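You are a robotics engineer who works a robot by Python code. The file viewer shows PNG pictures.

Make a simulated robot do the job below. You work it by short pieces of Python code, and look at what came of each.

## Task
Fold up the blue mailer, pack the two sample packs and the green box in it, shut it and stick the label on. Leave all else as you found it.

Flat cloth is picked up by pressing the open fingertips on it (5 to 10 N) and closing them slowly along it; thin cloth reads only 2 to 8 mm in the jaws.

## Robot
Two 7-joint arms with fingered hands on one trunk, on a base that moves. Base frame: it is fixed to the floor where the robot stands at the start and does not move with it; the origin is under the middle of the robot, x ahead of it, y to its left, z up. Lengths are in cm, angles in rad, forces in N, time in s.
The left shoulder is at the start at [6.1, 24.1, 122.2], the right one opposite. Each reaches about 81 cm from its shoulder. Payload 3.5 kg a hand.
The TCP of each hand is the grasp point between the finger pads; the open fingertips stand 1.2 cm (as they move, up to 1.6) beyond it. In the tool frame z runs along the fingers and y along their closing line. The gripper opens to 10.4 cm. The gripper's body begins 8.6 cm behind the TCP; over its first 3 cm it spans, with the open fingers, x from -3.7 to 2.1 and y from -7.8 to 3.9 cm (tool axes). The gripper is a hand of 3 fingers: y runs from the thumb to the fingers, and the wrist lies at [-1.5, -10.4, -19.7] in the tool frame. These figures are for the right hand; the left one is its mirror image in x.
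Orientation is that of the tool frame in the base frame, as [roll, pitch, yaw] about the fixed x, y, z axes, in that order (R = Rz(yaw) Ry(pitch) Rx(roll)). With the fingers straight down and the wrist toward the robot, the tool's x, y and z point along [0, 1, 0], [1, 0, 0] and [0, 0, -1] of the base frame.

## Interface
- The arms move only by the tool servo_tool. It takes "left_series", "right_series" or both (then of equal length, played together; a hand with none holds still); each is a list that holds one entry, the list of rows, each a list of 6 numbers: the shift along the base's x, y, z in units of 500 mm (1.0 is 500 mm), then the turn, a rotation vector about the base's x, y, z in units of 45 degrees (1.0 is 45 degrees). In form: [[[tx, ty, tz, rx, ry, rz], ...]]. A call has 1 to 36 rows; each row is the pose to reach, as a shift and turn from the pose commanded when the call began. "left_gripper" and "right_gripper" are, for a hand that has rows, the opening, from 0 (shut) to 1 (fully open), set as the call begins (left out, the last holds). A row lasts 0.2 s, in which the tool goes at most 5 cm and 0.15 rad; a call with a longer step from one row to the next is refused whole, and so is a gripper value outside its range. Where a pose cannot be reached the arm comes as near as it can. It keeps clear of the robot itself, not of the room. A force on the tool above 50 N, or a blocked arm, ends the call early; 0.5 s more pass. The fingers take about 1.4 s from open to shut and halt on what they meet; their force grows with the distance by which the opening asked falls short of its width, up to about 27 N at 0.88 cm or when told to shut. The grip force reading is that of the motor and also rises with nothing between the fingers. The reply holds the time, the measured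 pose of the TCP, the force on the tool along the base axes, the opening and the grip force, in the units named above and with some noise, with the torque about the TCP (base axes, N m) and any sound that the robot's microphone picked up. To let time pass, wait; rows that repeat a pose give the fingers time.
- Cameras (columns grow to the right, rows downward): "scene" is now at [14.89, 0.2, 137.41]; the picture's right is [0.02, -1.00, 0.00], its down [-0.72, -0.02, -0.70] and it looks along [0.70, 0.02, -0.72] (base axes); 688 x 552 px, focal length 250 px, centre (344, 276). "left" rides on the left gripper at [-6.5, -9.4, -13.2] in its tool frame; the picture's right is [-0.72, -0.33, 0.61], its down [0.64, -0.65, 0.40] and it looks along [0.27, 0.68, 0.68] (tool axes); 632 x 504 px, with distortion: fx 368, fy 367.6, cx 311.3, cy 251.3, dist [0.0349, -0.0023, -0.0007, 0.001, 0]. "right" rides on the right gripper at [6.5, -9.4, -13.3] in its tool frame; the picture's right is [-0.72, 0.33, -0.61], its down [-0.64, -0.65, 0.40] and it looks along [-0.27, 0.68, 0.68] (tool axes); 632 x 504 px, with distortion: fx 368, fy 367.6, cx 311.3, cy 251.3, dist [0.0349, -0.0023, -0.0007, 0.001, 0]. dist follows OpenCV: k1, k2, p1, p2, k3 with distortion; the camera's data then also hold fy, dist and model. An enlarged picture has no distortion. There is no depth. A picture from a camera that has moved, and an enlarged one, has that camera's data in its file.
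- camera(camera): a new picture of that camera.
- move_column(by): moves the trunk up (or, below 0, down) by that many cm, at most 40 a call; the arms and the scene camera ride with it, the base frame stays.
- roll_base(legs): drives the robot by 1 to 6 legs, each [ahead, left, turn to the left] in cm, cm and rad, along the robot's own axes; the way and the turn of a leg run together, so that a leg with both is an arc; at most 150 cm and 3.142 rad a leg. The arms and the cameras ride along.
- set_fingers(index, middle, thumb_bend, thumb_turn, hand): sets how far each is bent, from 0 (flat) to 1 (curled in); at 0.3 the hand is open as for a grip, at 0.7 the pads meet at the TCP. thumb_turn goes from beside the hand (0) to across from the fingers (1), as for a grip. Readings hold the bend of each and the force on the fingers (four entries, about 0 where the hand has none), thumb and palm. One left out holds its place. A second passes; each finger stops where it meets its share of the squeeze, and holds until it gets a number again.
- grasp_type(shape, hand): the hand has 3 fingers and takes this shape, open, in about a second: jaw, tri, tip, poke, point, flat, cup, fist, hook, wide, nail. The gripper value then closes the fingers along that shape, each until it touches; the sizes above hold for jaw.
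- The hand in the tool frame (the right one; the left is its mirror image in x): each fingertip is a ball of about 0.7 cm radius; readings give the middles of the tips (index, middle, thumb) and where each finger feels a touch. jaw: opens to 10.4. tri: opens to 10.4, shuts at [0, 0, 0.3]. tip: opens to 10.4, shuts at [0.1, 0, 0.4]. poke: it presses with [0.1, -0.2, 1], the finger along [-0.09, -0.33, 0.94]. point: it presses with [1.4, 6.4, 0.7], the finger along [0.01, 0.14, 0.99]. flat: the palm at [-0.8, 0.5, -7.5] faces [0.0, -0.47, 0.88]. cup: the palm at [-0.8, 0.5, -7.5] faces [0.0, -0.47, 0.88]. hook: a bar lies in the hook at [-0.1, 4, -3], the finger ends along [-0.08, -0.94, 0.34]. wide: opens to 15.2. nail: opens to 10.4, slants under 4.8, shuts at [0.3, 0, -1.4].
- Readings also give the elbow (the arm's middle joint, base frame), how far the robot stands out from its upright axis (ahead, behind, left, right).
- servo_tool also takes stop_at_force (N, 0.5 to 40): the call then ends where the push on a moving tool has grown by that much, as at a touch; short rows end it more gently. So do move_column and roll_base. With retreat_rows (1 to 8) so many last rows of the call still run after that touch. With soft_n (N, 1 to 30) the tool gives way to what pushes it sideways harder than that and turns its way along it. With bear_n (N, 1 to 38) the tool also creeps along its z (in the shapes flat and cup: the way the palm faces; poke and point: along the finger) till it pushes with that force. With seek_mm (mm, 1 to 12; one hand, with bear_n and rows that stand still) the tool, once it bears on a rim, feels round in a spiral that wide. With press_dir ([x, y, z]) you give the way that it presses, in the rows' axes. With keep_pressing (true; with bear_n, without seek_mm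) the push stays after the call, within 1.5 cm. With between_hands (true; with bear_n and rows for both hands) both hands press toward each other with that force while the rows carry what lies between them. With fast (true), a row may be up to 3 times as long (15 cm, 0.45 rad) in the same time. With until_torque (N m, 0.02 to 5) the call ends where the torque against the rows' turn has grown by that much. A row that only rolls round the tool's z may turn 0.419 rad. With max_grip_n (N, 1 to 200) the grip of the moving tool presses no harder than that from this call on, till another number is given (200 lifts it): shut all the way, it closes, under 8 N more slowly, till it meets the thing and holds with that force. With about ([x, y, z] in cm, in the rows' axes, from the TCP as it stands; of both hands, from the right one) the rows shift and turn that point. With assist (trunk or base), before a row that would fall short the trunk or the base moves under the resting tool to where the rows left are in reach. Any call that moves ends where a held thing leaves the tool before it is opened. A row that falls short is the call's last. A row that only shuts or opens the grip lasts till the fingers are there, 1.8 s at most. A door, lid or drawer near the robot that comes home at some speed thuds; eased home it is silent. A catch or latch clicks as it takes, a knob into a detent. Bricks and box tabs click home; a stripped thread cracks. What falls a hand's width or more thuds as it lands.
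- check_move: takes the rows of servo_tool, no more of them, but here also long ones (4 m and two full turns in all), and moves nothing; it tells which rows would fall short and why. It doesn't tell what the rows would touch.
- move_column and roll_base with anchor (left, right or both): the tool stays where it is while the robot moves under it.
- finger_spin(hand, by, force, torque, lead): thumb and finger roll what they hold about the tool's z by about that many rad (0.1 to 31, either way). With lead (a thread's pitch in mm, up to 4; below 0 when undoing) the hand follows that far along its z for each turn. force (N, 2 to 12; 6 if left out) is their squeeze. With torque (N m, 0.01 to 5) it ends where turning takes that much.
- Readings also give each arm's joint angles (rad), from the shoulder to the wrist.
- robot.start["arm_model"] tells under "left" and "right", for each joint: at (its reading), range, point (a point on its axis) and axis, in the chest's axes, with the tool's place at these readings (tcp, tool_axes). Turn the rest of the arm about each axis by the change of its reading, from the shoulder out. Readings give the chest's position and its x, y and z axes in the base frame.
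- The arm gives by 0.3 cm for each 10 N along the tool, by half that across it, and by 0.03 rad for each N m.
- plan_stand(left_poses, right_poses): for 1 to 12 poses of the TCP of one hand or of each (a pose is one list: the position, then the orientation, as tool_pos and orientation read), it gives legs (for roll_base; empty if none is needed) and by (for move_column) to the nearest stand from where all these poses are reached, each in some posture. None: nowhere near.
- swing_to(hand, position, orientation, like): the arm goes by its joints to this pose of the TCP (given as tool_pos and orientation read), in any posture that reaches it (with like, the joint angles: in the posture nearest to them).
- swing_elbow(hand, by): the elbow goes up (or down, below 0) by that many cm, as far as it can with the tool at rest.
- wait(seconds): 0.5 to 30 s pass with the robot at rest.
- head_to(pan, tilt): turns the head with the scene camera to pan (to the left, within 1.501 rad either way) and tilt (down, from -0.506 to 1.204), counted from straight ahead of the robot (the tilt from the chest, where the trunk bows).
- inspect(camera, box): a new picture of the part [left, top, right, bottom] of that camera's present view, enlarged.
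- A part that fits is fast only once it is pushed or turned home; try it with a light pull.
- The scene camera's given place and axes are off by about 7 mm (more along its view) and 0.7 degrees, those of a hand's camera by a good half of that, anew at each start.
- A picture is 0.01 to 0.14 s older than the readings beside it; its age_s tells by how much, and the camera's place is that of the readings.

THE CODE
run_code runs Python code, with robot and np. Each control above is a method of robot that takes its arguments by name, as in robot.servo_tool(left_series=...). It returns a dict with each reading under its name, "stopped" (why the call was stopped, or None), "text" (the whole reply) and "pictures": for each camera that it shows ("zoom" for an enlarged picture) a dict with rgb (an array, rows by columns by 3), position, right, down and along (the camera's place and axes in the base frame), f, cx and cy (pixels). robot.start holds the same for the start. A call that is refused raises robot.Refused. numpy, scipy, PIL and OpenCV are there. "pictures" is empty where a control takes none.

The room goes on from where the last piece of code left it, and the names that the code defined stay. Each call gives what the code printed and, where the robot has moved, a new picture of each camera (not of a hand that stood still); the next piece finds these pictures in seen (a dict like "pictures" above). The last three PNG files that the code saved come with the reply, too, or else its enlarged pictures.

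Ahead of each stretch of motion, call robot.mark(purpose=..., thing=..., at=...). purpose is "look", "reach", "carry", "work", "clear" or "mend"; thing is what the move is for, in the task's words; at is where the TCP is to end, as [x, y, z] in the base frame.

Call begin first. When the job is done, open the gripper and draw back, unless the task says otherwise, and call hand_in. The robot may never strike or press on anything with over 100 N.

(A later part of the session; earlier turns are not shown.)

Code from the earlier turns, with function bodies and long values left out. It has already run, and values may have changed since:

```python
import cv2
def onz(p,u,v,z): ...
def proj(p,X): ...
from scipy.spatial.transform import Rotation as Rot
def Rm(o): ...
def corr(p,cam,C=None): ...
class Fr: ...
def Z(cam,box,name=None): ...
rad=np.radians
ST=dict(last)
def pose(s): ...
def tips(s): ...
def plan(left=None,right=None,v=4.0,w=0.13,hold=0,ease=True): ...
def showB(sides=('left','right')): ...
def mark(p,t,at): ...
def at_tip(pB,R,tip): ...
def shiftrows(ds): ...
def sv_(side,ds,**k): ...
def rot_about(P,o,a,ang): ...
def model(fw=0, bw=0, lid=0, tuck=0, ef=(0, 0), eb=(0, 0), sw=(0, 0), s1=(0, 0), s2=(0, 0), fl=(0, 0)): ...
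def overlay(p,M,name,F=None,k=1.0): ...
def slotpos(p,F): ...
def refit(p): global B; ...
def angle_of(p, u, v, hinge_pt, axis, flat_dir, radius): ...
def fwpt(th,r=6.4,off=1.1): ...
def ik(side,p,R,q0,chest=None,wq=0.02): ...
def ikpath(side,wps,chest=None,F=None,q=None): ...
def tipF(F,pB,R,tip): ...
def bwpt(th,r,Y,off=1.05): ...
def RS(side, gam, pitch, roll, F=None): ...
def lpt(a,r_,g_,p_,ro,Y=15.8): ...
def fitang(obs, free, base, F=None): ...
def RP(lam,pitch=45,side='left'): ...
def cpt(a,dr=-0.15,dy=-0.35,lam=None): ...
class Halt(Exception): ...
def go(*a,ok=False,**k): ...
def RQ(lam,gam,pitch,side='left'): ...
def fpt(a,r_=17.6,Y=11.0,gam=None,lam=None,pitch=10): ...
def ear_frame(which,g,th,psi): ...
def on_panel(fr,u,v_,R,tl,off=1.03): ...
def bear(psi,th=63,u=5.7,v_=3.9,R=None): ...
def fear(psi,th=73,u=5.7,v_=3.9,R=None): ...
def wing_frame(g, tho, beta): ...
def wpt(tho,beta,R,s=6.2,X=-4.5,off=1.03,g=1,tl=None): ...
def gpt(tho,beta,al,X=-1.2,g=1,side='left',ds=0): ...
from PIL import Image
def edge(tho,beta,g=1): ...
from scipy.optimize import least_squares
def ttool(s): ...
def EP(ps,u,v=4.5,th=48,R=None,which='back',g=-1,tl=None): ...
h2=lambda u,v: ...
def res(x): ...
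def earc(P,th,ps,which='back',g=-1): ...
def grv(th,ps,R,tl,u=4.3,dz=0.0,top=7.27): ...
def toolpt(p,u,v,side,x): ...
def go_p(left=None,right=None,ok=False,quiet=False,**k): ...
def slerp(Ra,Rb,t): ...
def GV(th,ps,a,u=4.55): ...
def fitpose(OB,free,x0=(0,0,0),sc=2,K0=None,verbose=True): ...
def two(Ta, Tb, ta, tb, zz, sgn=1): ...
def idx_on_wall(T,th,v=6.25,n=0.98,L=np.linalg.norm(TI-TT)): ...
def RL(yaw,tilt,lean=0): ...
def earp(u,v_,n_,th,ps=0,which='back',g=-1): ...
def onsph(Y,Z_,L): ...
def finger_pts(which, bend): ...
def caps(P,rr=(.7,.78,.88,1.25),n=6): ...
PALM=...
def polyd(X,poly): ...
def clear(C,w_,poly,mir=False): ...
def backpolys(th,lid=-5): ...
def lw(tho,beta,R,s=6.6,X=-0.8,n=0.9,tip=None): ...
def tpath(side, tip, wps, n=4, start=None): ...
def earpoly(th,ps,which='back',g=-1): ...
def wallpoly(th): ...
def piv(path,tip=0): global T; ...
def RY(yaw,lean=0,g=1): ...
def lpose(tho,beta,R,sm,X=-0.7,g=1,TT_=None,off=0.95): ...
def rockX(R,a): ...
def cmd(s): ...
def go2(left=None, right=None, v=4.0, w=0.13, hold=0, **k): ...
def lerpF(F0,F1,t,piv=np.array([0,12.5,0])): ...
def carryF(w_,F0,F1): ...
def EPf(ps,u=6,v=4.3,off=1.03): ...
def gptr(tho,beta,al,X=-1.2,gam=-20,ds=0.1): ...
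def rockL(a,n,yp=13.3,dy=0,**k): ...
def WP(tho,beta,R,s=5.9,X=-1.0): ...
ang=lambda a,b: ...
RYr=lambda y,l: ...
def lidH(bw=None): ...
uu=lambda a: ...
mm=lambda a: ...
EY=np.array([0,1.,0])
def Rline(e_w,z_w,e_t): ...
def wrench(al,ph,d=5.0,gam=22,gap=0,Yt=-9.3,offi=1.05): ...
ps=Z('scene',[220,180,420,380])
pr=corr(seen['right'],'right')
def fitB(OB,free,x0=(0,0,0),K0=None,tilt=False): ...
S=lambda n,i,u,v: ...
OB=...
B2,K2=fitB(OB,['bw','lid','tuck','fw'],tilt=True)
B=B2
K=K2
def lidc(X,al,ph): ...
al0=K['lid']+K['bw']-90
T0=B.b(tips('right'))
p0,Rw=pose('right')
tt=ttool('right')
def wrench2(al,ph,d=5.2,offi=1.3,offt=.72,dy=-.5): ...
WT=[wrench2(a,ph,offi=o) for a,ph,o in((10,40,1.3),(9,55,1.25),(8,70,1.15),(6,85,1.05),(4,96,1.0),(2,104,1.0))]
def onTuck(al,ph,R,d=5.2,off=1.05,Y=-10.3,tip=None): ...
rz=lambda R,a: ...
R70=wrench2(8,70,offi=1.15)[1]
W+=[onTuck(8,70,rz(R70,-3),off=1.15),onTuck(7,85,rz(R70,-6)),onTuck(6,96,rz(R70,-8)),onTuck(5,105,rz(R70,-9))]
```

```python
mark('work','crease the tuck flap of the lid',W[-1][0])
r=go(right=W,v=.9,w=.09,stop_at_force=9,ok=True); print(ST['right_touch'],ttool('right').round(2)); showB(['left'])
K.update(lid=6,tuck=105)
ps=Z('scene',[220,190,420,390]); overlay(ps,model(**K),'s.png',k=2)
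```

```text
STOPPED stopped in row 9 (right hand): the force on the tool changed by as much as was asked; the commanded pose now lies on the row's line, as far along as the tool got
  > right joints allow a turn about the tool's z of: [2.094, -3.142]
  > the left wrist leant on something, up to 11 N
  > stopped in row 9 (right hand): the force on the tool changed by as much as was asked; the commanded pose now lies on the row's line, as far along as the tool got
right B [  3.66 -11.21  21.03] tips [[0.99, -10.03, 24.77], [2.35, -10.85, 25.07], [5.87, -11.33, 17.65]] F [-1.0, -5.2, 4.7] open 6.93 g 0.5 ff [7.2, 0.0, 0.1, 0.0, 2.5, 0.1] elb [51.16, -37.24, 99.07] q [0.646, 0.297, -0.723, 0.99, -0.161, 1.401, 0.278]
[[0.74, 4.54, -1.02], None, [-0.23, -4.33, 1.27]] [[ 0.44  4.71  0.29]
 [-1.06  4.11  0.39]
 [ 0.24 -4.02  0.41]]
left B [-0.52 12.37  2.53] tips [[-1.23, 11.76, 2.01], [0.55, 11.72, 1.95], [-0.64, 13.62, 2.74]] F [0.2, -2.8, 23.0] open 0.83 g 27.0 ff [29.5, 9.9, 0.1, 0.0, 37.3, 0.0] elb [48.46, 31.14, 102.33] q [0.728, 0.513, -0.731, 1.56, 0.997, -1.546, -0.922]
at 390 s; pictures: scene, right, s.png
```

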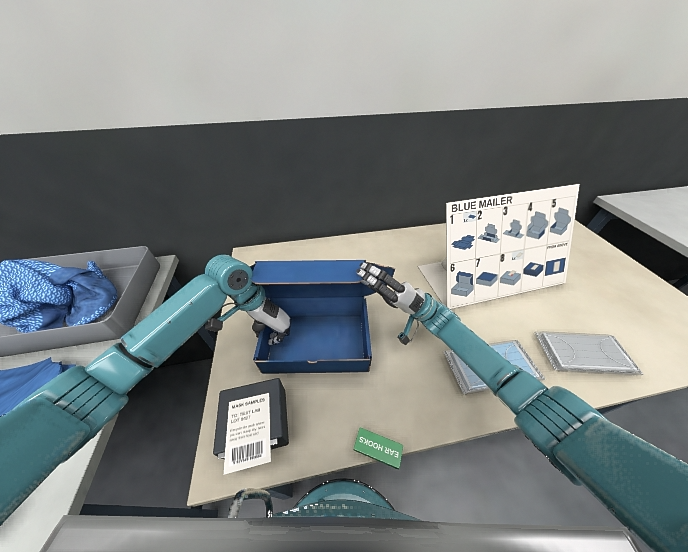

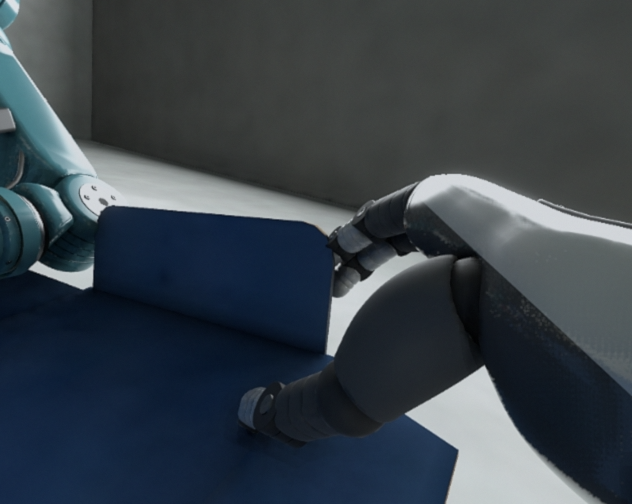

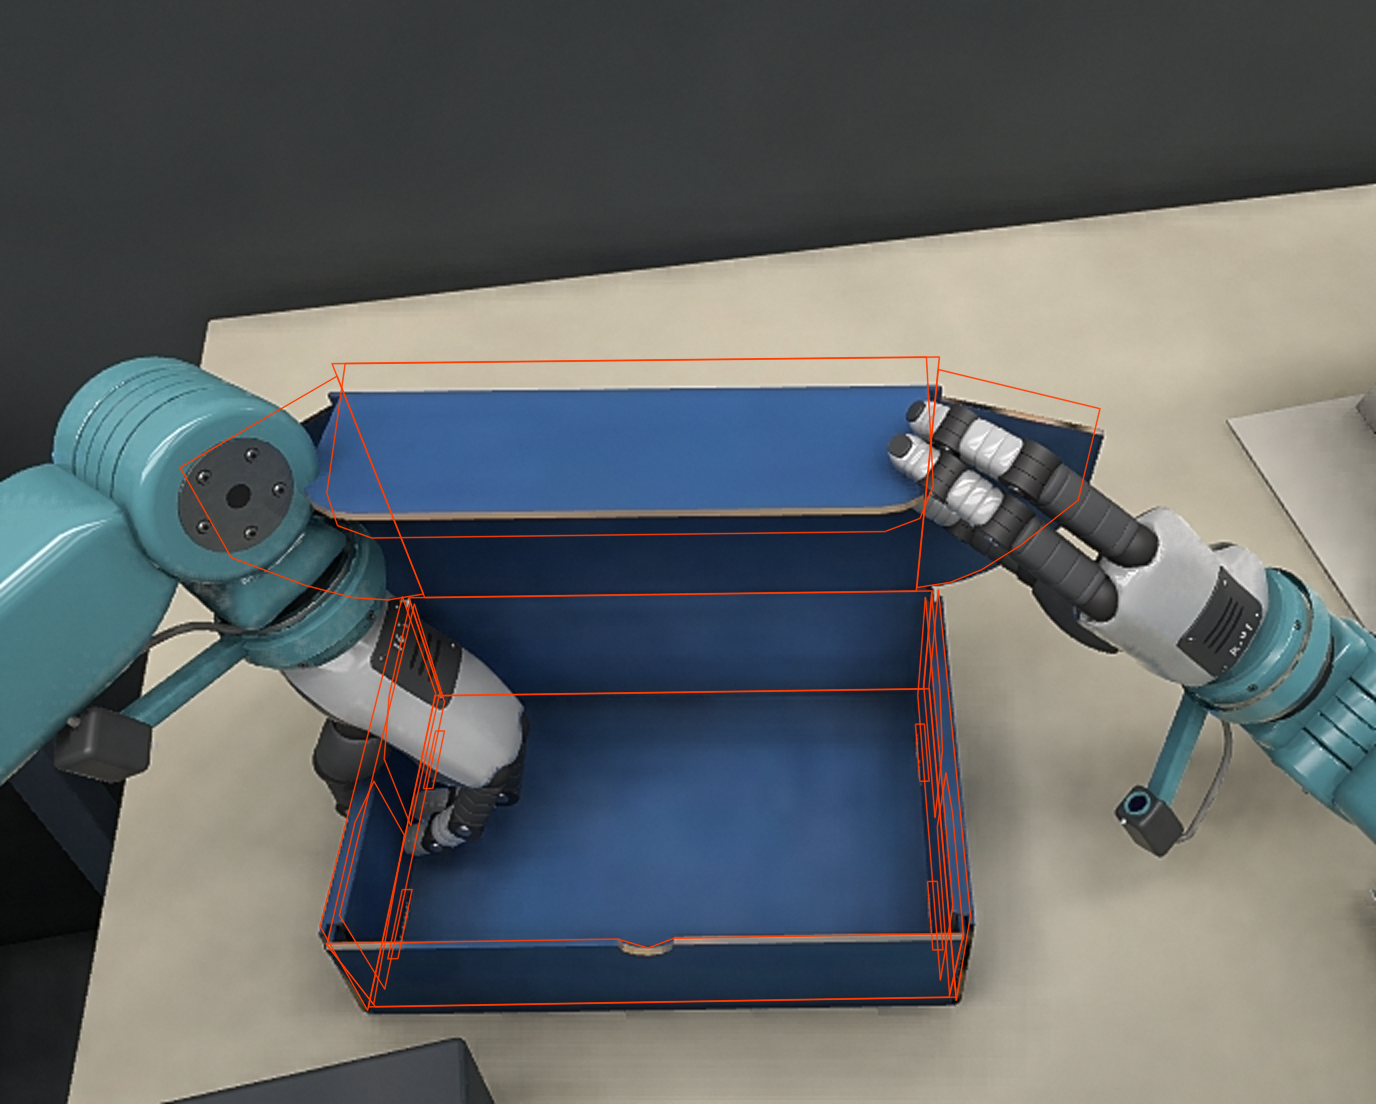

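```python
pr=corr(seen['right'],'right'); pr['hand']=1
S=lambda n,i,u,v:(ps,n,i,*h2(u,v))
OB=[S('front',5,326,943),S('front',1,964,936),S('back',1,935,590),S('lid',1,940,390),S('lid',2,331,398),S('pt',(-8.35,12.7,-.2),368,1013),S('pt',(-8.35,-12.7,-.2),960,1005),S('tuck',4,345,521),S('tuck',3,880,515),S('fl0',5,1102,434),
    (pr,'tuck',0,325,354),(pr,'tuck',7,93,288),(pr,'tuck',4,112,207),(pr,'tuck',3,296,221),(pr,'fl0',5,457,450)]
B,K=fitB(OB,['bw','lid','tuck','fw'])
HI=caps(np.array([[.65,4.15,.32],[.65,4.1,-1.3],[.65,4.05,-3.6],[.8,2.0,-7.7]]),(.7,.8,.88,1.15))
HM=caps(np.array([[-1.14,4.19,.4],[-1.14,4.95,-1.4],[-1.15,5.6,-3.9],[-1.4,2.4,-7.8]]),(.7,.8,.88,1.15))
HT=caps(np.array([[.04,-3.9,.27],[0,-4.6,-1.6],[0,-5.2,-4.3],[0,-4.9,-6.6],[0,-4.2,-8.8]]),(.72,.85,1.0,1.5,1.3))
print(PALM[:,:3].min(0),PALM[:,:3].max(0),PALM[:,3].max())
im=cv2.resize(ps['rgb'],None,fx=2,fy=2); p0,Rw=pose('right')
for C in(HI,HM,HT,PALM):
    X=p0+C[:,:3]@Rw.T; uv=proj(ps,X)*2+.5
    for (u,v),x,r_ in zip(uv[::2],X[::2],C[::2,3]): cv2.circle(im,(int(u),int(v)),int(2*ps['f']*r_/((x-ps['position'])@ps['along'])),(255,60,0),1)
Image.fromarray(im[300:900,780:1376]).save('a.png')
print(robot.start['pictures']['scene']['position'],ps['position'])
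```

```text
shift [-0.03 -0.04 -0.29] tilt 0.0 {'bw': 80.7, 'lid': 23.0, 'tuck': 70.7, 'fw': 84.2} res [0.3, 0.4, 7.7, 1.4, 2.3, 0.1, 2.2, 0.7, 5.2, 1.7, 0.9, 0.6, 2.8, 5.0, 0.5]
[ -1.5  -6.5 -12.5] [ 0.5  1.  -4. ] 1.7
[ 14.89   0.2  137.41] [ 40.46  -6.84 138.97]
at 390 s; pictures: a.png
```

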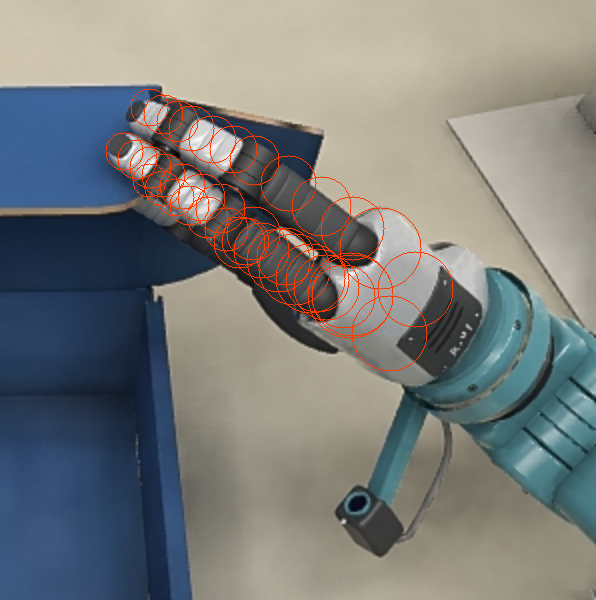

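```python
from scipy.optimize import brentq
B,K=fitB(OB,['lid','tuck','fw'],K0=dict(K,bw=87,lid=14))
TW=np.array([[.65,4.15,.32],[-1.14,4.19,.4],[.04,-3.9,.27]])
def flapP(al,ph,r_,d,off=1.02,g=-1):
    e=np.cos(rad(ph))*g*EY+np.sin(rad(ph))*mm(al); n=np.sin(rad(ph))*g*EY-np.cos(rad(ph))*mm(al)
    return lidH()+r_*uu(al)+g*11.65*EY+d*e+off*n
def Mk(al,tk,f0,f1=22): return model(**dict(K,lid=al+90-K['bw'],tuck=tk,fl=[f0,f1]))
def fw_pose(al,ph,r_,d,gam,pitch,off=1.02,nl=.72):
    T=flapP(al,ph,r_,d,off)
    def f(ro):
        w_=at_tip(T,RS('right',gam,pitch,ro),TW[2]); X=B.b(w_[0]+TW[:2]@w_[1].T); return min((X-lidH())@mm(al))-nl
    ro=brentq(f,-160,-30); return at_tip(T,RS('right',gam,pitch,ro),TW[2]),ro
def cl(w_,M,ns=('lid','tuck','fl0'),mir=False): return {n:[round(float(clear(C,w_,M[n]-0,mir)[0]),1) for C in(HI,HM,HT,PALM)] for n in ns}
for gam,pitch,r_ in((0,40,7.5),(8,40,7.5),(0,48,8),(8,48,8),(8,55,8.5)):
    print('gam,pitch,r',gam,pitch,r_)
    for ph in(0,25,45):
        w_,ro=fw_pose(2,ph,r_,5.3,gam,pitch); X=B.b(w_[0]+TW@w_[1].T)
        print('  ',ph,round(ro),X.round(1).tolist(),cl(w_,Mk(2,42,ph)))
```

```text
shift [0.04 0.01 0.11] tilt 0.0 {'lid': 13.5, 'tuck': 76.4, 'fw': 84.0} res [0.4, 0.5, 2.2, 4.1, 5.5, 0.0, 2.1, 0.6, 5.0, 3.2, 1.5, 1.5, 2.8, 4.6, 2.1]
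gam,pitch,r 0 40 7.5
   0 -112 [[5.7, -12.3, 20.8], [7.3, -11.7, 21.3], [9.3, -17.0, 15.3]] {'lid': [1.6, -0.1, 4.5, 7.6], 'tuck': [2.9, 1.0, 9.5, 8.1], 'fl0': [1.3, -0.1, 0.2, 2.7]}
   25 -96 [[5.5, -11.7, 21.3], [7.3, -11.5, 21.4], [6.9, -16.9, 15.2]] {'lid': [1.7, -0.1, 4.5, 7.6], 'tuck': [2.4, 0.7, 9.5, 8.0], 'fl0': [0.6, -0.5, 0.2, 3.2]}
   45 -83 [[5.5, -10.9, 21.3], [7.3, -10.9, 21.1], [5.2, -16.1, 15.2]] {'lid': [1.6, -0.3, 4.5, 7.0], 'tuck': [1.9, 0.3, 9.4, 7.3], 'fl0': [0.2, -0.7, 0.2, 3.7]}
gam,pitch,r 8 40 7.5
   0 -117 [[5.7, -12.0, 20.5], [7.3, -11.6, 21.2], [9.3, -17.0, 15.3]] {'lid': [1.6, -0.1, 4.5, 7.5], 'tuck': [2.9, 1.0, 9.5, 7.9], 'fl0': [1.5, -0.1, 0.2, 2.6]}
   25 -101 [[5.5, -11.6, 21.2], [7.3, -11.5, 21.4], [6.9, -16.9, 15.2]] {'lid': [1.7, -0.1, 4.5, 7.6], 'tuck': [2.5, 0.7, 9.5, 8.0], 'fl0': [0.8, -0.4, 0.2, 3.1]}
   45 -89 [[5.5, -10.9, 21.3], [7.3, -11.1, 21.3], [5.2, -16.1, 15.2]] {'lid': [1.7, -0.2, 4.5, 7.2], 'tuck': [2.1, 0.4, 9.4, 7.4], 'fl0': [0.4, -0.6, 0.2, 3.5]}
gam,pitch,r 0 48 8
   0 -112 [[5.7, -11.5, 20.6], [7.3, -11.0, 21.0], [9.2, -17.0, 15.8]] {'lid': [1.5, -0.1, 4.5, 6.5], 'tuck': [2.3, 0.3, 9.1, 6.9], 'fl0': [1.3, -0.0, 0.2, 2.6]}
   25 -95 [[5.5, -10.9, 21.0], [7.3, -10.7, 21.1], [6.9, -16.9, 15.7]] {'lid': [1.5, -0.2, 4.5, 6.4], 'tuck': [1.8, -0.1, 9.1, 6.7], 'fl0': [0.9, -0.2, 0.2, 3.1]}
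   45 -83 [[5.5, -10.1, 21.0], [7.3, -10.2, 20.9], [5.2, -16.1, 15.7]] {'lid': [1.5, -0.5, 4.5, 5.8], 'tuck': [1.3, -0.6, 9.0, 5.9], 'fl0': [0.7, -0.2, 0.2, 3.5]}
gam,pitch,r 8 48 8
   0 -118 [[5.7, -11.3, 20.3], [7.3, -10.8, 20.9], [9.2, -17.0, 15.8]] {'lid': [1.5, -0.1, 4.5, 6.3], 'tuck': [2.5, 0.3, 9.1, 6.6], 'fl0': [1.5, 0.2, 0.2, 2.3]}
   25 -101 [[5.5, -10.8, 20.9], [7.3, -10.7, 21.1], [6.9, -16.9, 15.7]] {'lid': [1.7, -0.1, 4.5, 6.4], 'tuck': [2.0, -0.0, 9.1, 6.6], 'fl0': [1.1, -0.0, 0.2, 3.0]}
   45 -89 [[5.5, -10.1, 21.0], [7.3, -10.3, 21.0], [5.2, -16.1, 15.7]] {'lid': [1.7, -0.2, 4.5, 6.0], 'tuck': [1.5, -0.4, 9.0, 5.9], 'fl0': [0.9, -0.0, 0.2, 3.4]}
gam,pitch,r 8 55 8.5
   0 -118 [[5.7, -10.8, 20.2], [7.3, -10.3, 20.6], [9.2, -17.0, 16.3]] {'lid': [1.5, -0.1, 4.5, 5.4], 'tuck': [1.9, -0.5, 8.7, 5.5], 'fl0': [1.5, 0.4, 0.2, 1.9]}
   25 -102 [[5.6, -10.3, 20.6], [7.3, -10.1, 20.8], [6.9, -16.9, 16.2]] {'lid': [1.6, -0.1, 4.5, 5.5], 'tuck': [1.4, -0.9, 8.7, 5.3], 'fl0': [1.3, 0.4, 0.2, 2.5]}
   45 -90 [[5.6, -9.5, 20.8], [7.3, -9.7, 20.7], [5.2, -16.1, 16.2]] {'lid': [1.6, -0.3, 4.5, 5.1], 'tuck': [1.0, -1.0, 8.6, 4.6], 'fl0': [1.3, 0.6, 0.2, 3.0]}
at 390 s; pictures: none, as the robot has not moved
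```

```python
p0,Rw=pose('right'); tt=TW; T0=B.b(p0+TW@Rw.T)
P1=wrench2(7,55,offi=1.3,dy=0); P2=wrench2(-2,28,offi=1.7,dy=-.3)
F0,ro0=fw_pose(2,0,6.8,5.1,8,52,off=1.9,nl=1.6)
P3=at_tip(np.array([7.0,-18.3,20.3]),slerp(P2[1],F0[1],.15),TW[2])
P4=at_tip(np.array([9.3,-21.5,17.0]),slerp(P2[1],F0[1],.65),TW[2])
P5=at_tip(np.array([10.3,-19.3,14.8]),F0[1],TW[2])
def scan(W,Ms,n=4,start=None):
    W=[start or pose('right')]+W
    for i in range(len(W)-1):
        best={}
        for t in np.linspace(0,1,n+1)[1:]:
            w_=(W[i][0]*(1-t)+W[i+1][0]*t,slerp(W[i][1],W[i+1][1],t))
            for k,v in cl(w_,Ms[i] if isinstance(Ms,list) else Ms).items(): best[k]=np.minimum(best.get(k,99),v)
        print(i,B.b(W[i+1][0]+TW@W[i+1][1].T).round(1).tolist(),{k:v.tolist() for k,v in best.items()})
print(ro0); scan([P3,P4,P5,F0],Mk(3,42,0),start=P2)
FW=[]
for ph in(0,14,28,42):
    w_,ro=fw_pose(3,ph,6.8,5.1,8,52,off=1.1,nl=.8); FW.append(w_); print(ph,ro,cl(w_,Mk(3,42,ph)))
for ph,pi,ga in((56,49,10),(70,46,12),(84,43,14),(98,40,16)):
    w_=at_tip(flapP(3,ph,7.0,5.1,1.05),RS('right',ga,pi,-94),TW[2]); FW.append(w_); print(ph,B.b(w_[0]+TW@w_[1].T).round(1).tolist(),cl(w_,Mk(3,42,ph)))
ikpath('right',[P1,P2,P3,P4,P5,F0]+FW[1::2])
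```

```text
-131.29591719023028
0 [[6.4, -15.7, 27.9], [8.1, -16.4, 28.2], [7.0, -18.3, 20.3]] {'lid': [4.2, 4.7, 0.9, 5.0], 'tuck': [2.8, 4.3, 2.7, 6.8], 'fl0': [4.8, 5.3, -0.8, 1.0]}
1 [[6.1, -16.6, 22.6], [7.8, -16.4, 23.2], [9.3, -21.5, 17.0]] {'lid': [4.0, 3.9, 6.7, 11.1], 'tuck': [4.0, 4.4, 8.3, 12.4], 'fl0': [1.2, 0.9, 0.0, 4.6]}
2 [[5.2, -14.1, 18.2], [6.7, -13.3, 18.9], [10.3, -19.3, 14.8]] {'lid': [2.8, 1.2, 7.1, 7.8], 'tuck': [4.7, 3.2, 11.5, 8.3], 'fl0': [1.1, -0.3, 1.5, 3.4]}
3 [[5.1, -11.5, 18.1], [6.5, -10.7, 18.8], [10.2, -16.8, 14.7]] {'lid': [2.0, 0.5, 4.6, 5.2], 'tuck': [3.8, 1.6, 9.9, 5.7], 'fl0': [1.6, 0.5, 1.2, 2.1]}
0 -119.94862540728815 {'lid': [1.6, -0.0, 4.4, 5.2], 'tuck': [2.9, 0.5, 9.8, 5.6], 'fl0': [1.4, 0.4, 0.2, 1.9]}
14 -110.94445844128113 {'lid': [1.7, -0.0, 4.4, 5.3], 'tuck': [2.6, 0.2, 9.9, 5.7], 'fl0': [1.0, 0.2, 0.2, 2.3]}
28 -102.12073700438674 {'lid': [1.7, -0.0, 4.4, 5.2], 'tuck': [2.3, -0.0, 9.8, 5.6], 'fl0': [0.7, 0.1, 0.2, 2.6]}
42 -93.80029743082025 {'lid': [1.7, -0.1, 4.4, 5.0], 'tuck': [2.1, -0.3, 9.7, 5.3], 'fl0': [0.4, -0.0, 0.2, 2.8]}
56 [[4.4, -9.2, 19.8], [6.2, -9.3, 19.8], [4.5, -15.4, 14.6]] {'lid': [2.6, 0.8, 4.3, 5.1], 'tuck': [2.4, 0.1, 9.6, 5.1], 'fl0': [0.9, 0.8, 0.2, 3.2]}
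70 [[3.8, -8.5, 20.1], [5.6, -8.7, 20.1], [3.7, -14.4, 14.5]] {'lid': [3.2, 1.5, 4.3, 5.1], 'tuck': [2.8, 0.5, 9.5, 4.9], 'fl0': [1.1, 1.2, 0.2, 3.6]}
84 [[3.4, -7.6, 20.3], [5.1, -7.9, 20.4], [3.2, -13.2, 14.5]] {'lid': [3.6, 1.9, 4.3, 5.0], 'tuck': [3.0, 0.8, 9.3, 4.5], 'fl0': [1.2, 1.5, 0.2, 3.9]}
98 [[3.3, -6.7, 20.6], [5.0, -7.0, 20.7], [3.0, -12.0, 14.5]] {'lid': [3.7, 2.0, 4.3, 4.8], 'tuck': [3.2, 0.9, 9.0, 4.1], 'fl0': [1.3, 1.7, 0.2, 4.0]}
tcp [  4.6 -11.2  23.7] err 0.0 0 q [ 0.61  0.38 -0.72  1.22 -0.1   1.15  0.42] elb [-26. -40.  19.] wr [ -1. -30.  13.] d 51
tcp [  8.4 -11.5  25.2] err 0.0 0 q [ 0.66  0.5  -0.79  1.45  0.05  0.66  0.76] elb [-26. -43.  21.] wr [ -2. -30.  18.] d 47
tcp [  6.9 -17.4  24.1] err 0.0 0 q [ 0.74  0.69 -0.86  1.39 -0.02  0.87  0.89] elb [-26. -48.  24.] wr [ -1. -38.  19.] d 48
tcp [  8.  -19.3  20. ] err 0.0 0 q [ 1.17  0.55 -1.16  0.85 -0.4   1.4   1.  ] elb [-18. -44.  31.] wr [  9. -41.  24.] d 55
tcp [  8.1 -16.8  16.8] err 0.0 0 q [ 1.36  0.29 -1.35  0.49 -0.63  1.63  0.88] elb [-14. -37.  34.] wr [ 14. -35.  28.] d 58
tcp [  8.  -14.3  16.7] err 0.0 0 q [ 1.36  0.28 -1.35  0.55 -0.64  1.56  0.92] elb [-14. -36.  34.] wr [ 13. -33.  28.] d 57
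tcp [  7. -14.  17.] err 0.0 0 q [ 1.27  0.5  -1.34  0.98 -0.55  1.19  1.26] elb [-16. -43.  33.] wr [  9. -34.  27.] d 54
tcp [  5.7 -13.3  17.1] err 0.0 0 q [ 1.22  0.65 -1.38  1.28 -0.51  0.86  1.51] elb [-19. -47.  32.] wr [  5. -34.  26.] d 50
tcp [  4.  -11.8  17.4] err 0.0 0 q [ 1.11  0.7  -1.3   1.43 -0.46  0.71  1.45] elb [-21. -48.  30.] wr [  2. -33.  24.] d 48
tcp [ 3.4 -9.7 17.7] err 0.0 0 q [ 0.98  0.69 -1.21  1.51 -0.41  0.6   1.35] elb [-23. -48.  28.] wr [ -0. -31.  22.] d 46
at 390 s; pictures: none, as the robot has not moved
```

```python
sc=corr(robot.camera(camera='scene')['pictures']['scene'],'scene'); s0=corr(robot.start['pictures']['scene'],'scene')
Image.fromarray(s0['rgb']).save('a.png')
d_=lambda p,u,v:(lambda d:d/np.linalg.norm(d))(p['along']+(u-p['cx'])/p['f']*p['right']+(v-p['cy'])/p['f']*p['down'])
bl=onz(sc,446,309,80); br=onz(sc,566,284,80); ex=(br-bl)/np.linalg.norm(br-bl); d=d_(sc,447,203)
tl_=sc['position']+d*((bl-sc['position'])@ex)/(d@ex); print('card',B.b(bl).round(1),B.b(br).round(1),'top left',B.b(tl_).round(1))
G_=20
F0,ro0=fw_pose(3,0,6.8,5.1,G_,50,off=2.3,nl=1.4)
P3=at_tip(np.array([6.2,-18.3,20.3]),slerp(P2[1],F0[1],.15),TW[2])
P4=at_tip(np.array([7.6,-22.0,17.0]),slerp(P2[1],F0[1],.7),TW[2])
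P5=at_tip(np.array([10.0,-20.2,14.8]),F0[1],TW[2])
print(ro0); scan([P3,P4,P5,F0],Mk(3,42,0),start=P2)
FW=[]
for ph,o,ga in((0,1.25,20),(14,1.1,18),(28,1.05,16),(42,1.05,16)):
    w_,ro=fw_pose(3,ph,6.8,5.1,ga,50,off=o,nl=.78); FW.append(w_); print(ph,round(ro),B.b(w_[0]+TW@w_[1].T).round(1).tolist(),cl(w_,Mk(3,42,ph)))
for ph,pi,ga in((56,48,16),(70,46,16),(84,43,16),(98,40,16)):
    w_=at_tip(flapP(3,ph,7.0,5.1,1.05),RS('right',ga,pi,-97),TW[2]); FW.append(w_); print(ph,B.b(w_[0]+TW@w_[1].T).round(1).tolist(),cl(w_,Mk(3,42,ph)))
ikpath('right',[P1,P2,P3,P4,P5,F0]+FW[1::2])
```

```text
card [ 10.  -36.9  -0.3] [ 19.3 -78.1  -0.3] top left [ 24.2 -33.7  25.8]
-143.34225475836112
0 [[5.5, -15.7, 27.9], [7.2, -16.4, 28.2], [6.2, -18.3, 20.3]] {'lid': [4.2, 4.6, 0.9, 5.1], 'tuck': [2.5, 4.0, 2.7, 6.9], 'fl0': [4.9, 5.3, -0.8, 1.2]}
1 [[3.9, -16.7, 21.9], [5.5, -16.5, 22.7], [7.6, -22.0, 17.0]] {'lid': [4.6, 4.2, 6.9, 11.5], 'tuck': [3.8, 4.3, 8.5, 12.4], 'fl0': [3.1, 1.8, 0.8, 5.1]}
2 [[4.7, -14.7, 17.5], [6.1, -14.0, 18.4], [10.0, -20.2, 14.8]] {'lid': [3.6, 2.1, 7.9, 8.6], 'tuck': [6.0, 4.5, 11.9, 9.0], 'fl0': [2.4, 1.0, 1.8, 3.8]}
3 [[5.2, -11.3, 17.4], [6.6, -10.5, 18.3], [10.4, -16.8, 14.7]] {'lid': [2.0, 0.6, 4.7, 5.1], 'tuck': [4.3, 2.2, 9.8, 5.5], 'fl0': [2.0, 0.7, 1.2, 1.8]}
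0 -131 [[5.6, -10.7, 18.3], [7.1, -10.2, 19.0], [9.4, -16.8, 14.6]] {'lid': [1.6, -0.1, 4.4, 5.1], 'tuck': [3.3, 1.1, 9.7, 5.5], 'fl0': [1.7, 0.7, 0.2, 1.7]}
14 -119 [[5.4, -10.5, 18.9], [7.1, -10.3, 19.4], [8.0, -16.9, 14.6]] {'lid': [1.7, -0.1, 4.4, 5.5], 'tuck': [2.9, 0.6, 9.9, 5.8], 'fl0': [1.5, 0.5, 0.2, 2.1]}
28 -108 [[5.3, -10.3, 19.3], [7.1, -10.3, 19.6], [6.7, -16.6, 14.5]] {'lid': [1.7, -0.1, 4.3, 5.6], 'tuck': [2.6, 0.2, 9.9, 5.8], 'fl0': [1.0, 0.3, 0.2, 2.5]}
42 -99 [[5.3, -9.8, 19.4], [7.1, -10.0, 19.6], [5.5, -16.1, 14.4]] {'lid': [1.7, -0.1, 4.3, 5.4], 'tuck': [2.3, -0.1, 9.9, 5.6], 'fl0': [0.7, 0.2, 0.2, 2.7]}
56 [[4.6, -9.2, 19.8], [6.4, -9.5, 20.0], [4.5, -15.4, 14.6]] {'lid': [2.4, 0.6, 4.3, 5.4], 'tuck': [2.5, 0.1, 9.7, 5.3], 'fl0': [1.0, 0.8, 0.2, 3.2]}
70 [[3.8, -8.4, 20.0], [5.5, -8.7, 20.1], [3.7, -14.4, 14.5]] {'lid': [3.3, 1.5, 4.3, 5.3], 'tuck': [2.9, 0.7, 9.6, 4.9], 'fl0': [1.2, 1.4, 0.2, 3.5]}
84 [[3.2, -7.6, 20.3], [4.9, -7.8, 20.4], [3.2, -13.2, 14.5]] {'lid': [3.8, 2.1, 4.3, 5.2], 'tuck': [3.3, 1.0, 9.3, 4.5], 'fl0': [1.3, 1.7, 0.2, 3.9]}
98 [[2.8, -6.6, 20.5], [4.6, -6.9, 20.7], [3.0, -12.0, 14.5]] {'lid': [4.2, 2.4, 4.3, 4.9], 'tuck': [3.5, 1.2, 9.0, 4.0], 'fl0': [1.4, 1.9, 0.2, 4.1]}
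tcp [  4.6 -11.2  23.7] err 0.0 0 q [ 0.61  0.38 -0.72  1.22 -0.1   1.15  0.42] elb [-26. -40.  19.] wr [ -1. -30.  13.] d 51
tcp [  8.4 -11.5  25.2] err 0.0 0 q [ 0.66  0.5  -0.79  1.45  0.05  0.66  0.76] elb [-26. -43.  21.] wr [ -2. -30.  18.] d 47
tcp [  6.  -17.4  24.1] err 0.0 0 q [ 0.7   0.71 -0.85  1.45 -0.02  0.84  0.86] elb [-27. -48.  24.] wr [ -2. -38.  19.] d 47
tcp [  6.  -19.7  19.7] err 0.0 0 q [ 1.11  0.68 -1.13  1.11 -0.46  1.25  0.96] elb [-21. -48.  31.] wr [  6. -41.  25.] d 52
tcp [  7.6 -17.6  16.5] err 0.0 0 q [ 1.29  0.49 -1.29  0.88 -0.69  1.39  0.9 ] elb [-16. -43.  33.] wr [ 11. -36.  28.] d 55
tcp [  8.1 -14.2  16.4] err 0.0 0 q [ 1.3   0.42 -1.3   0.86 -0.7   1.35  0.92] elb [-15. -41.  33.] wr [ 11. -33.  28.] d 55
tcp [  7. -14.  17.] err 0.0 0 q [ 1.21  0.59 -1.29  1.15 -0.59  1.04  1.24] elb [-18. -45.  32.] wr [  7. -34.  27.] d 52
tcp [  5.7 -13.3  17.1] err 0.0 0 q [ 1.16  0.7  -1.32  1.38 -0.53  0.74  1.47] elb [-20. -48.  31.] wr [  3. -34.  26.] d 48
tcp [  4.  -11.8  17.4] err 0.0 0 q [ 1.08  0.72 -1.28  1.49 -0.49  0.65  1.45] elb [-22. -48.  30.] wr [  1. -33.  25.] d 47
tcp [ 3.2 -9.7 17.7] err 0.0 0 q [ 0.98  0.68 -1.19  1.49 -0.44  0.65  1.34] elb [-22. -47.  28.] wr [ -0. -31.  23.] d 46
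at 390 s; pictures: a.png
```

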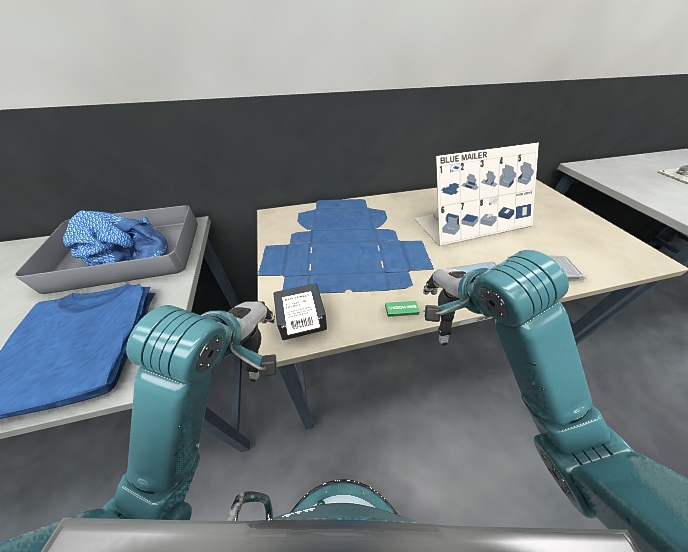

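```python
mark('reach','right side flap of the lid',P5[0])
r=go2(right=[P1,P2,P3,P4,P5],v=2.6,w=.13); print(ST['right_touch']); showB(['left'])
K.update(lid=3+90-K['bw'],tuck=42)
ps=Z('scene',[220,190,420,390]); overlay(ps,model(**K),'s.png',k=2)
pr=corr(robot.camera(camera='right')['pictures']['right'],'right'); pr['hand']=1; overlay(pr,model(**K),'r.png',k=2)
```

```text
> right joints allow a turn about the tool's z of: [5.061, -6.283]
  > the left wrist leant on something, up to 9 N
right B [  7.52 -17.58  16.35] tips [[4.67, -14.69, 17.27], [5.92, -14.05, 18.12], [10.15, -20.37, 14.61]] F [0.0, -0.7, 0.0] open 6.77 g 0.0 ff [0.0, 0.0, 0.1, 0.0, 0.1, 0.0] elb [60.26, -41.88, 113.08] q [1.278, 0.499, -1.265, 0.904, -0.723, 1.386, 0.892]
None
left B [-0.57 12.39  2.51] tips [[-1.28, 11.77, 1.99], [0.51, 11.75, 2.08], [-0.69, 13.64, 2.72]] F [-0.4, 1.0, 22.3] open 0.83 g 26.8 ff [27.9, 9.4, 0.0, 0.1, 39.3, 0.1] elb [48.45, 31.0, 102.31] q [0.728, 0.515, -0.73, 1.56, 0.997, -1.546, -0.925]
at 394 s; pictures: scene, right, s.png, r.png
```

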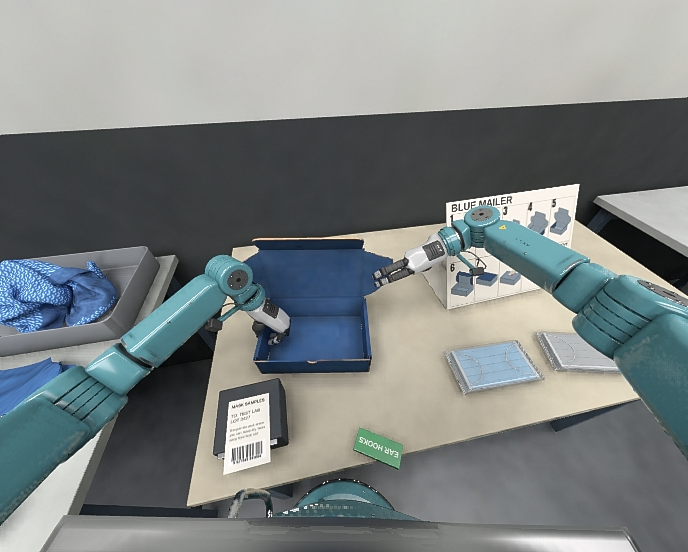

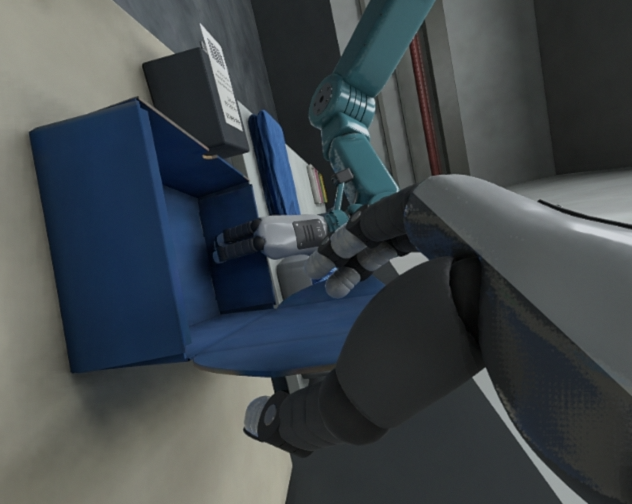

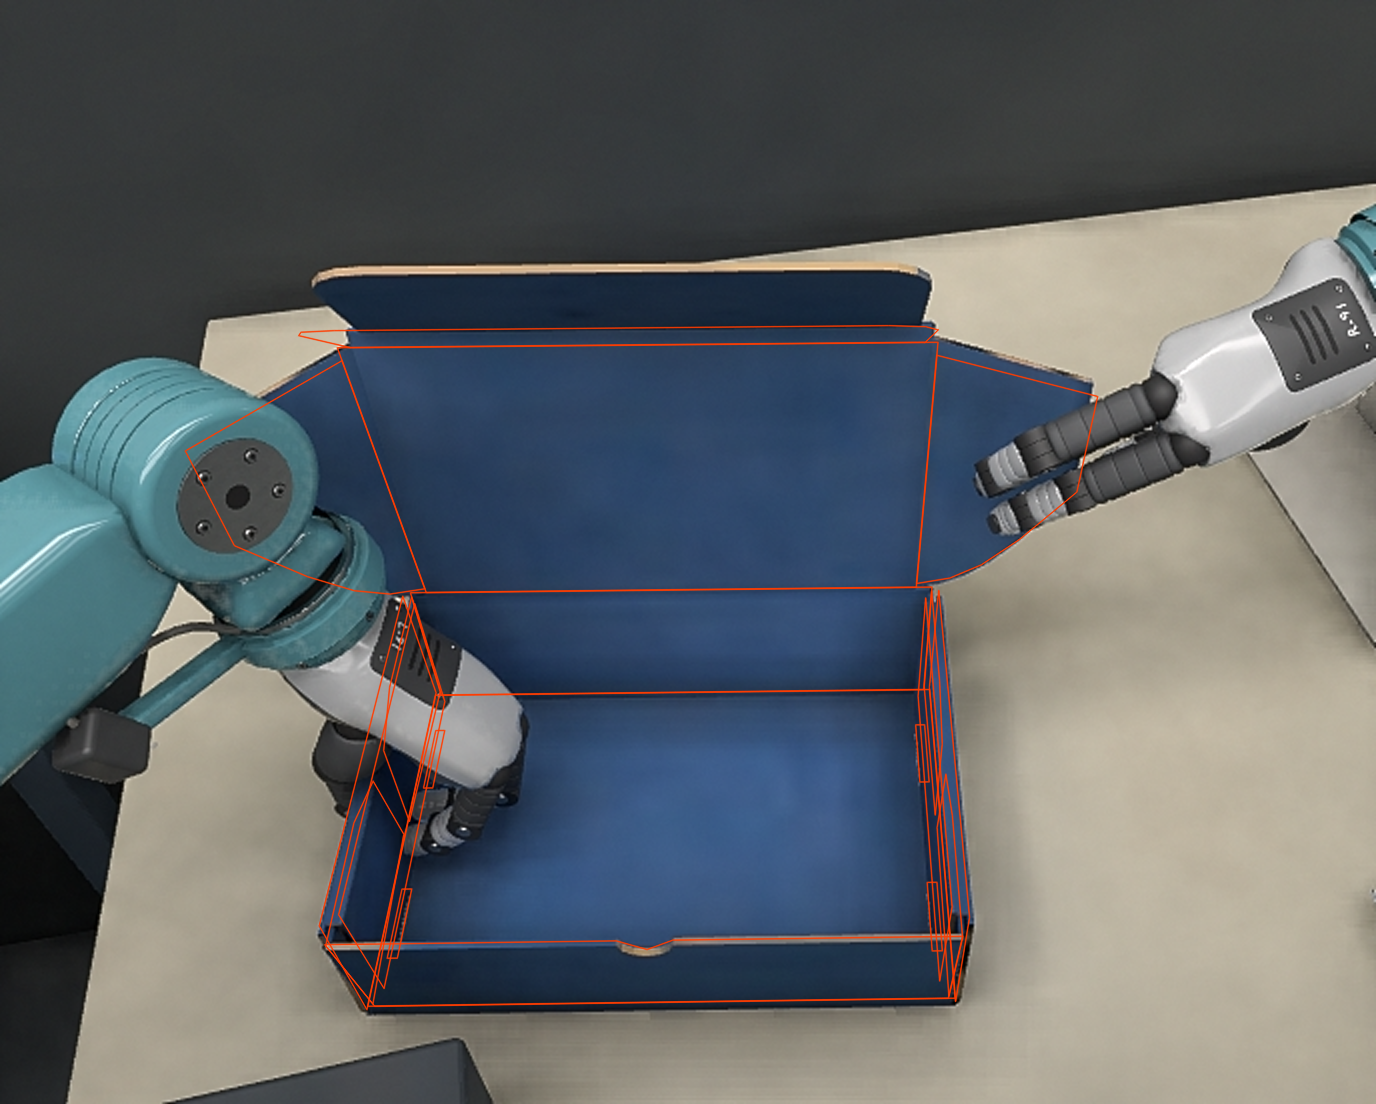

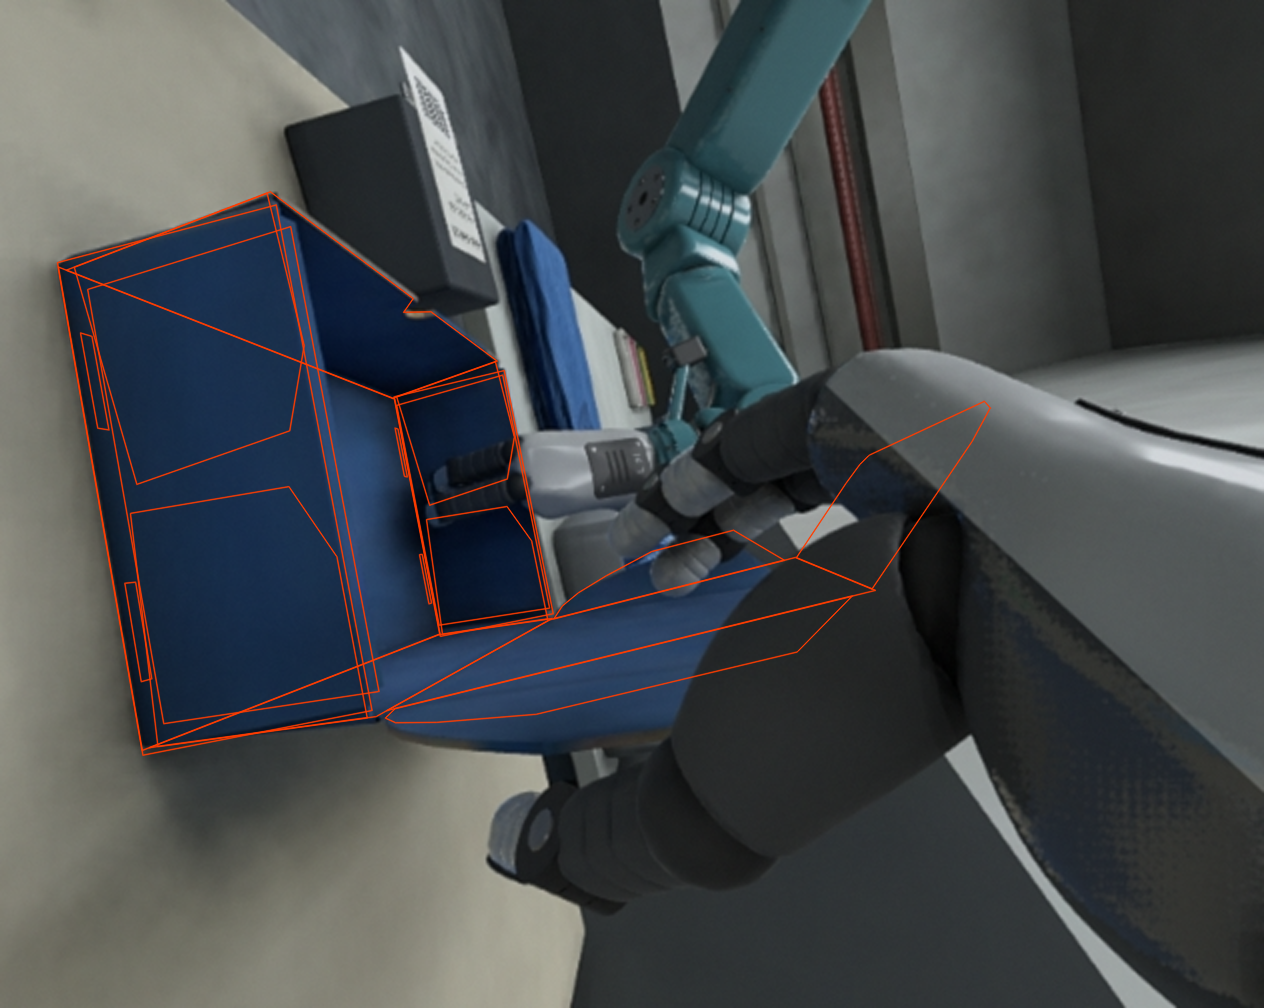

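```python
S=lambda n,i,u,v:(ps,n,i,*h2(u,v))
OB=[S('front',5,326,943),S('front',1,964,936),S('back',1,935,588),S('lid',1,935,326),S('lid',2,346,333),S('pt',(-8.35,12.7,-.2),368,1013),S('pt',(-8.35,-12.7,-.2),960,1005),S('tuck',4,345,276),S('tuck',3,890,272),S('fl0',5,1092,383),
    (pr,'front',1,136.5,97),(pr,'front',5,248,181),(pr,'back',1,190,360)]
B,K=fitB(OB,['lid','tuck','fw'])
al=K['lid']+K['bw']-90; print('alpha',al)
F0,ro0=fw_pose(al,0,6.8,5.1,20,50,off=2.1,nl=1.4)
FW=[]
for a,ph,o,ga in((al,0,1.25,20),(al+2,14,1.1,18),(al+3,28,1.05,16),(al+3,42,1.05,16)):
    w_,ro=fw_pose(a,ph,6.8,5.1,ga,50,off=o,nl=.78); FW.append(w_)
scan([F0],Mk(al,K['tuck'],0))
mark('work','crease the right side flap of the lid',FW[-1][0])
r=go(right=[F0]+FW,v=1.1,w=.1,ok=True); print(ST['right_touch'],ttool('right').round(2)); showB(['left'])
K.update(lid=K['lid']+3,fl=[42,22])
ps=Z('scene',[220,190,420,390]); overlay(ps,model(**K),'s.png',k=2)
```

```text
shift [ 0.   -0.09 -0.01] tilt -0.0 {'lid': 2.6, 'tuck': 35.6, 'fw': 84.2} res [0.4, 0.6, 1.1, 1.5, 1.2, 0.5, 1.6, 0.9, 0.6, 2.3, 1.2, 0.3, 1.4]
alpha -0.3511612228295746
0 [[5.7, -11.1, 17.6], [7.2, -10.4, 18.4], [10.6, -16.8, 14.6]] {'lid': [2.0, 0.6, 4.7, 5.2], 'tuck': [4.4, 2.4, 9.7, 5.5], 'fl0': [2.0, 0.9, 0.9, 1.8]}
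  > right joints allow a turn about the tool's z of: [4.363, -4.712]
right B [  5.71 -13.54  17.21] tips [[5.41, -10.06, 19.47], [7.03, -10.29, 19.63], [5.68, -16.59, 14.28]] F [1.9, -1.1, -1.2] open 6.88 g 0.0 ff [0.0, 0.6, 0.1, 0.0, 2.5, 0.0] elb [56.59, -46.94, 110.79] q [1.124, 0.688, -1.264, 1.374, -0.592, 0.766, 1.506]
[None, [-1.6, 6.64, -3.75], [0.5, -3.98, 0.46]] [[ 0.58  4.1   0.37]
 [-1.06  4.11  0.39]
 [-0.13 -4.22  0.35]]
left B [-0.57 12.47  2.5 ] tips [[-1.27, 11.85, 1.98], [0.52, 11.83, 2.07], [-0.69, 13.71, 2.71]] F [-0.4, 2.0, 21.6] open 0.84 g 27.0 ff [27.3, 9.9, 0.0, 0.0, 39.5, 0.0] elb [48.45, 31.0, 102.31] q [0.728, 0.515, -0.73, 1.562, 0.997, -1.546, -0.925]
at 397 s; pictures: scene, right, s.png
```

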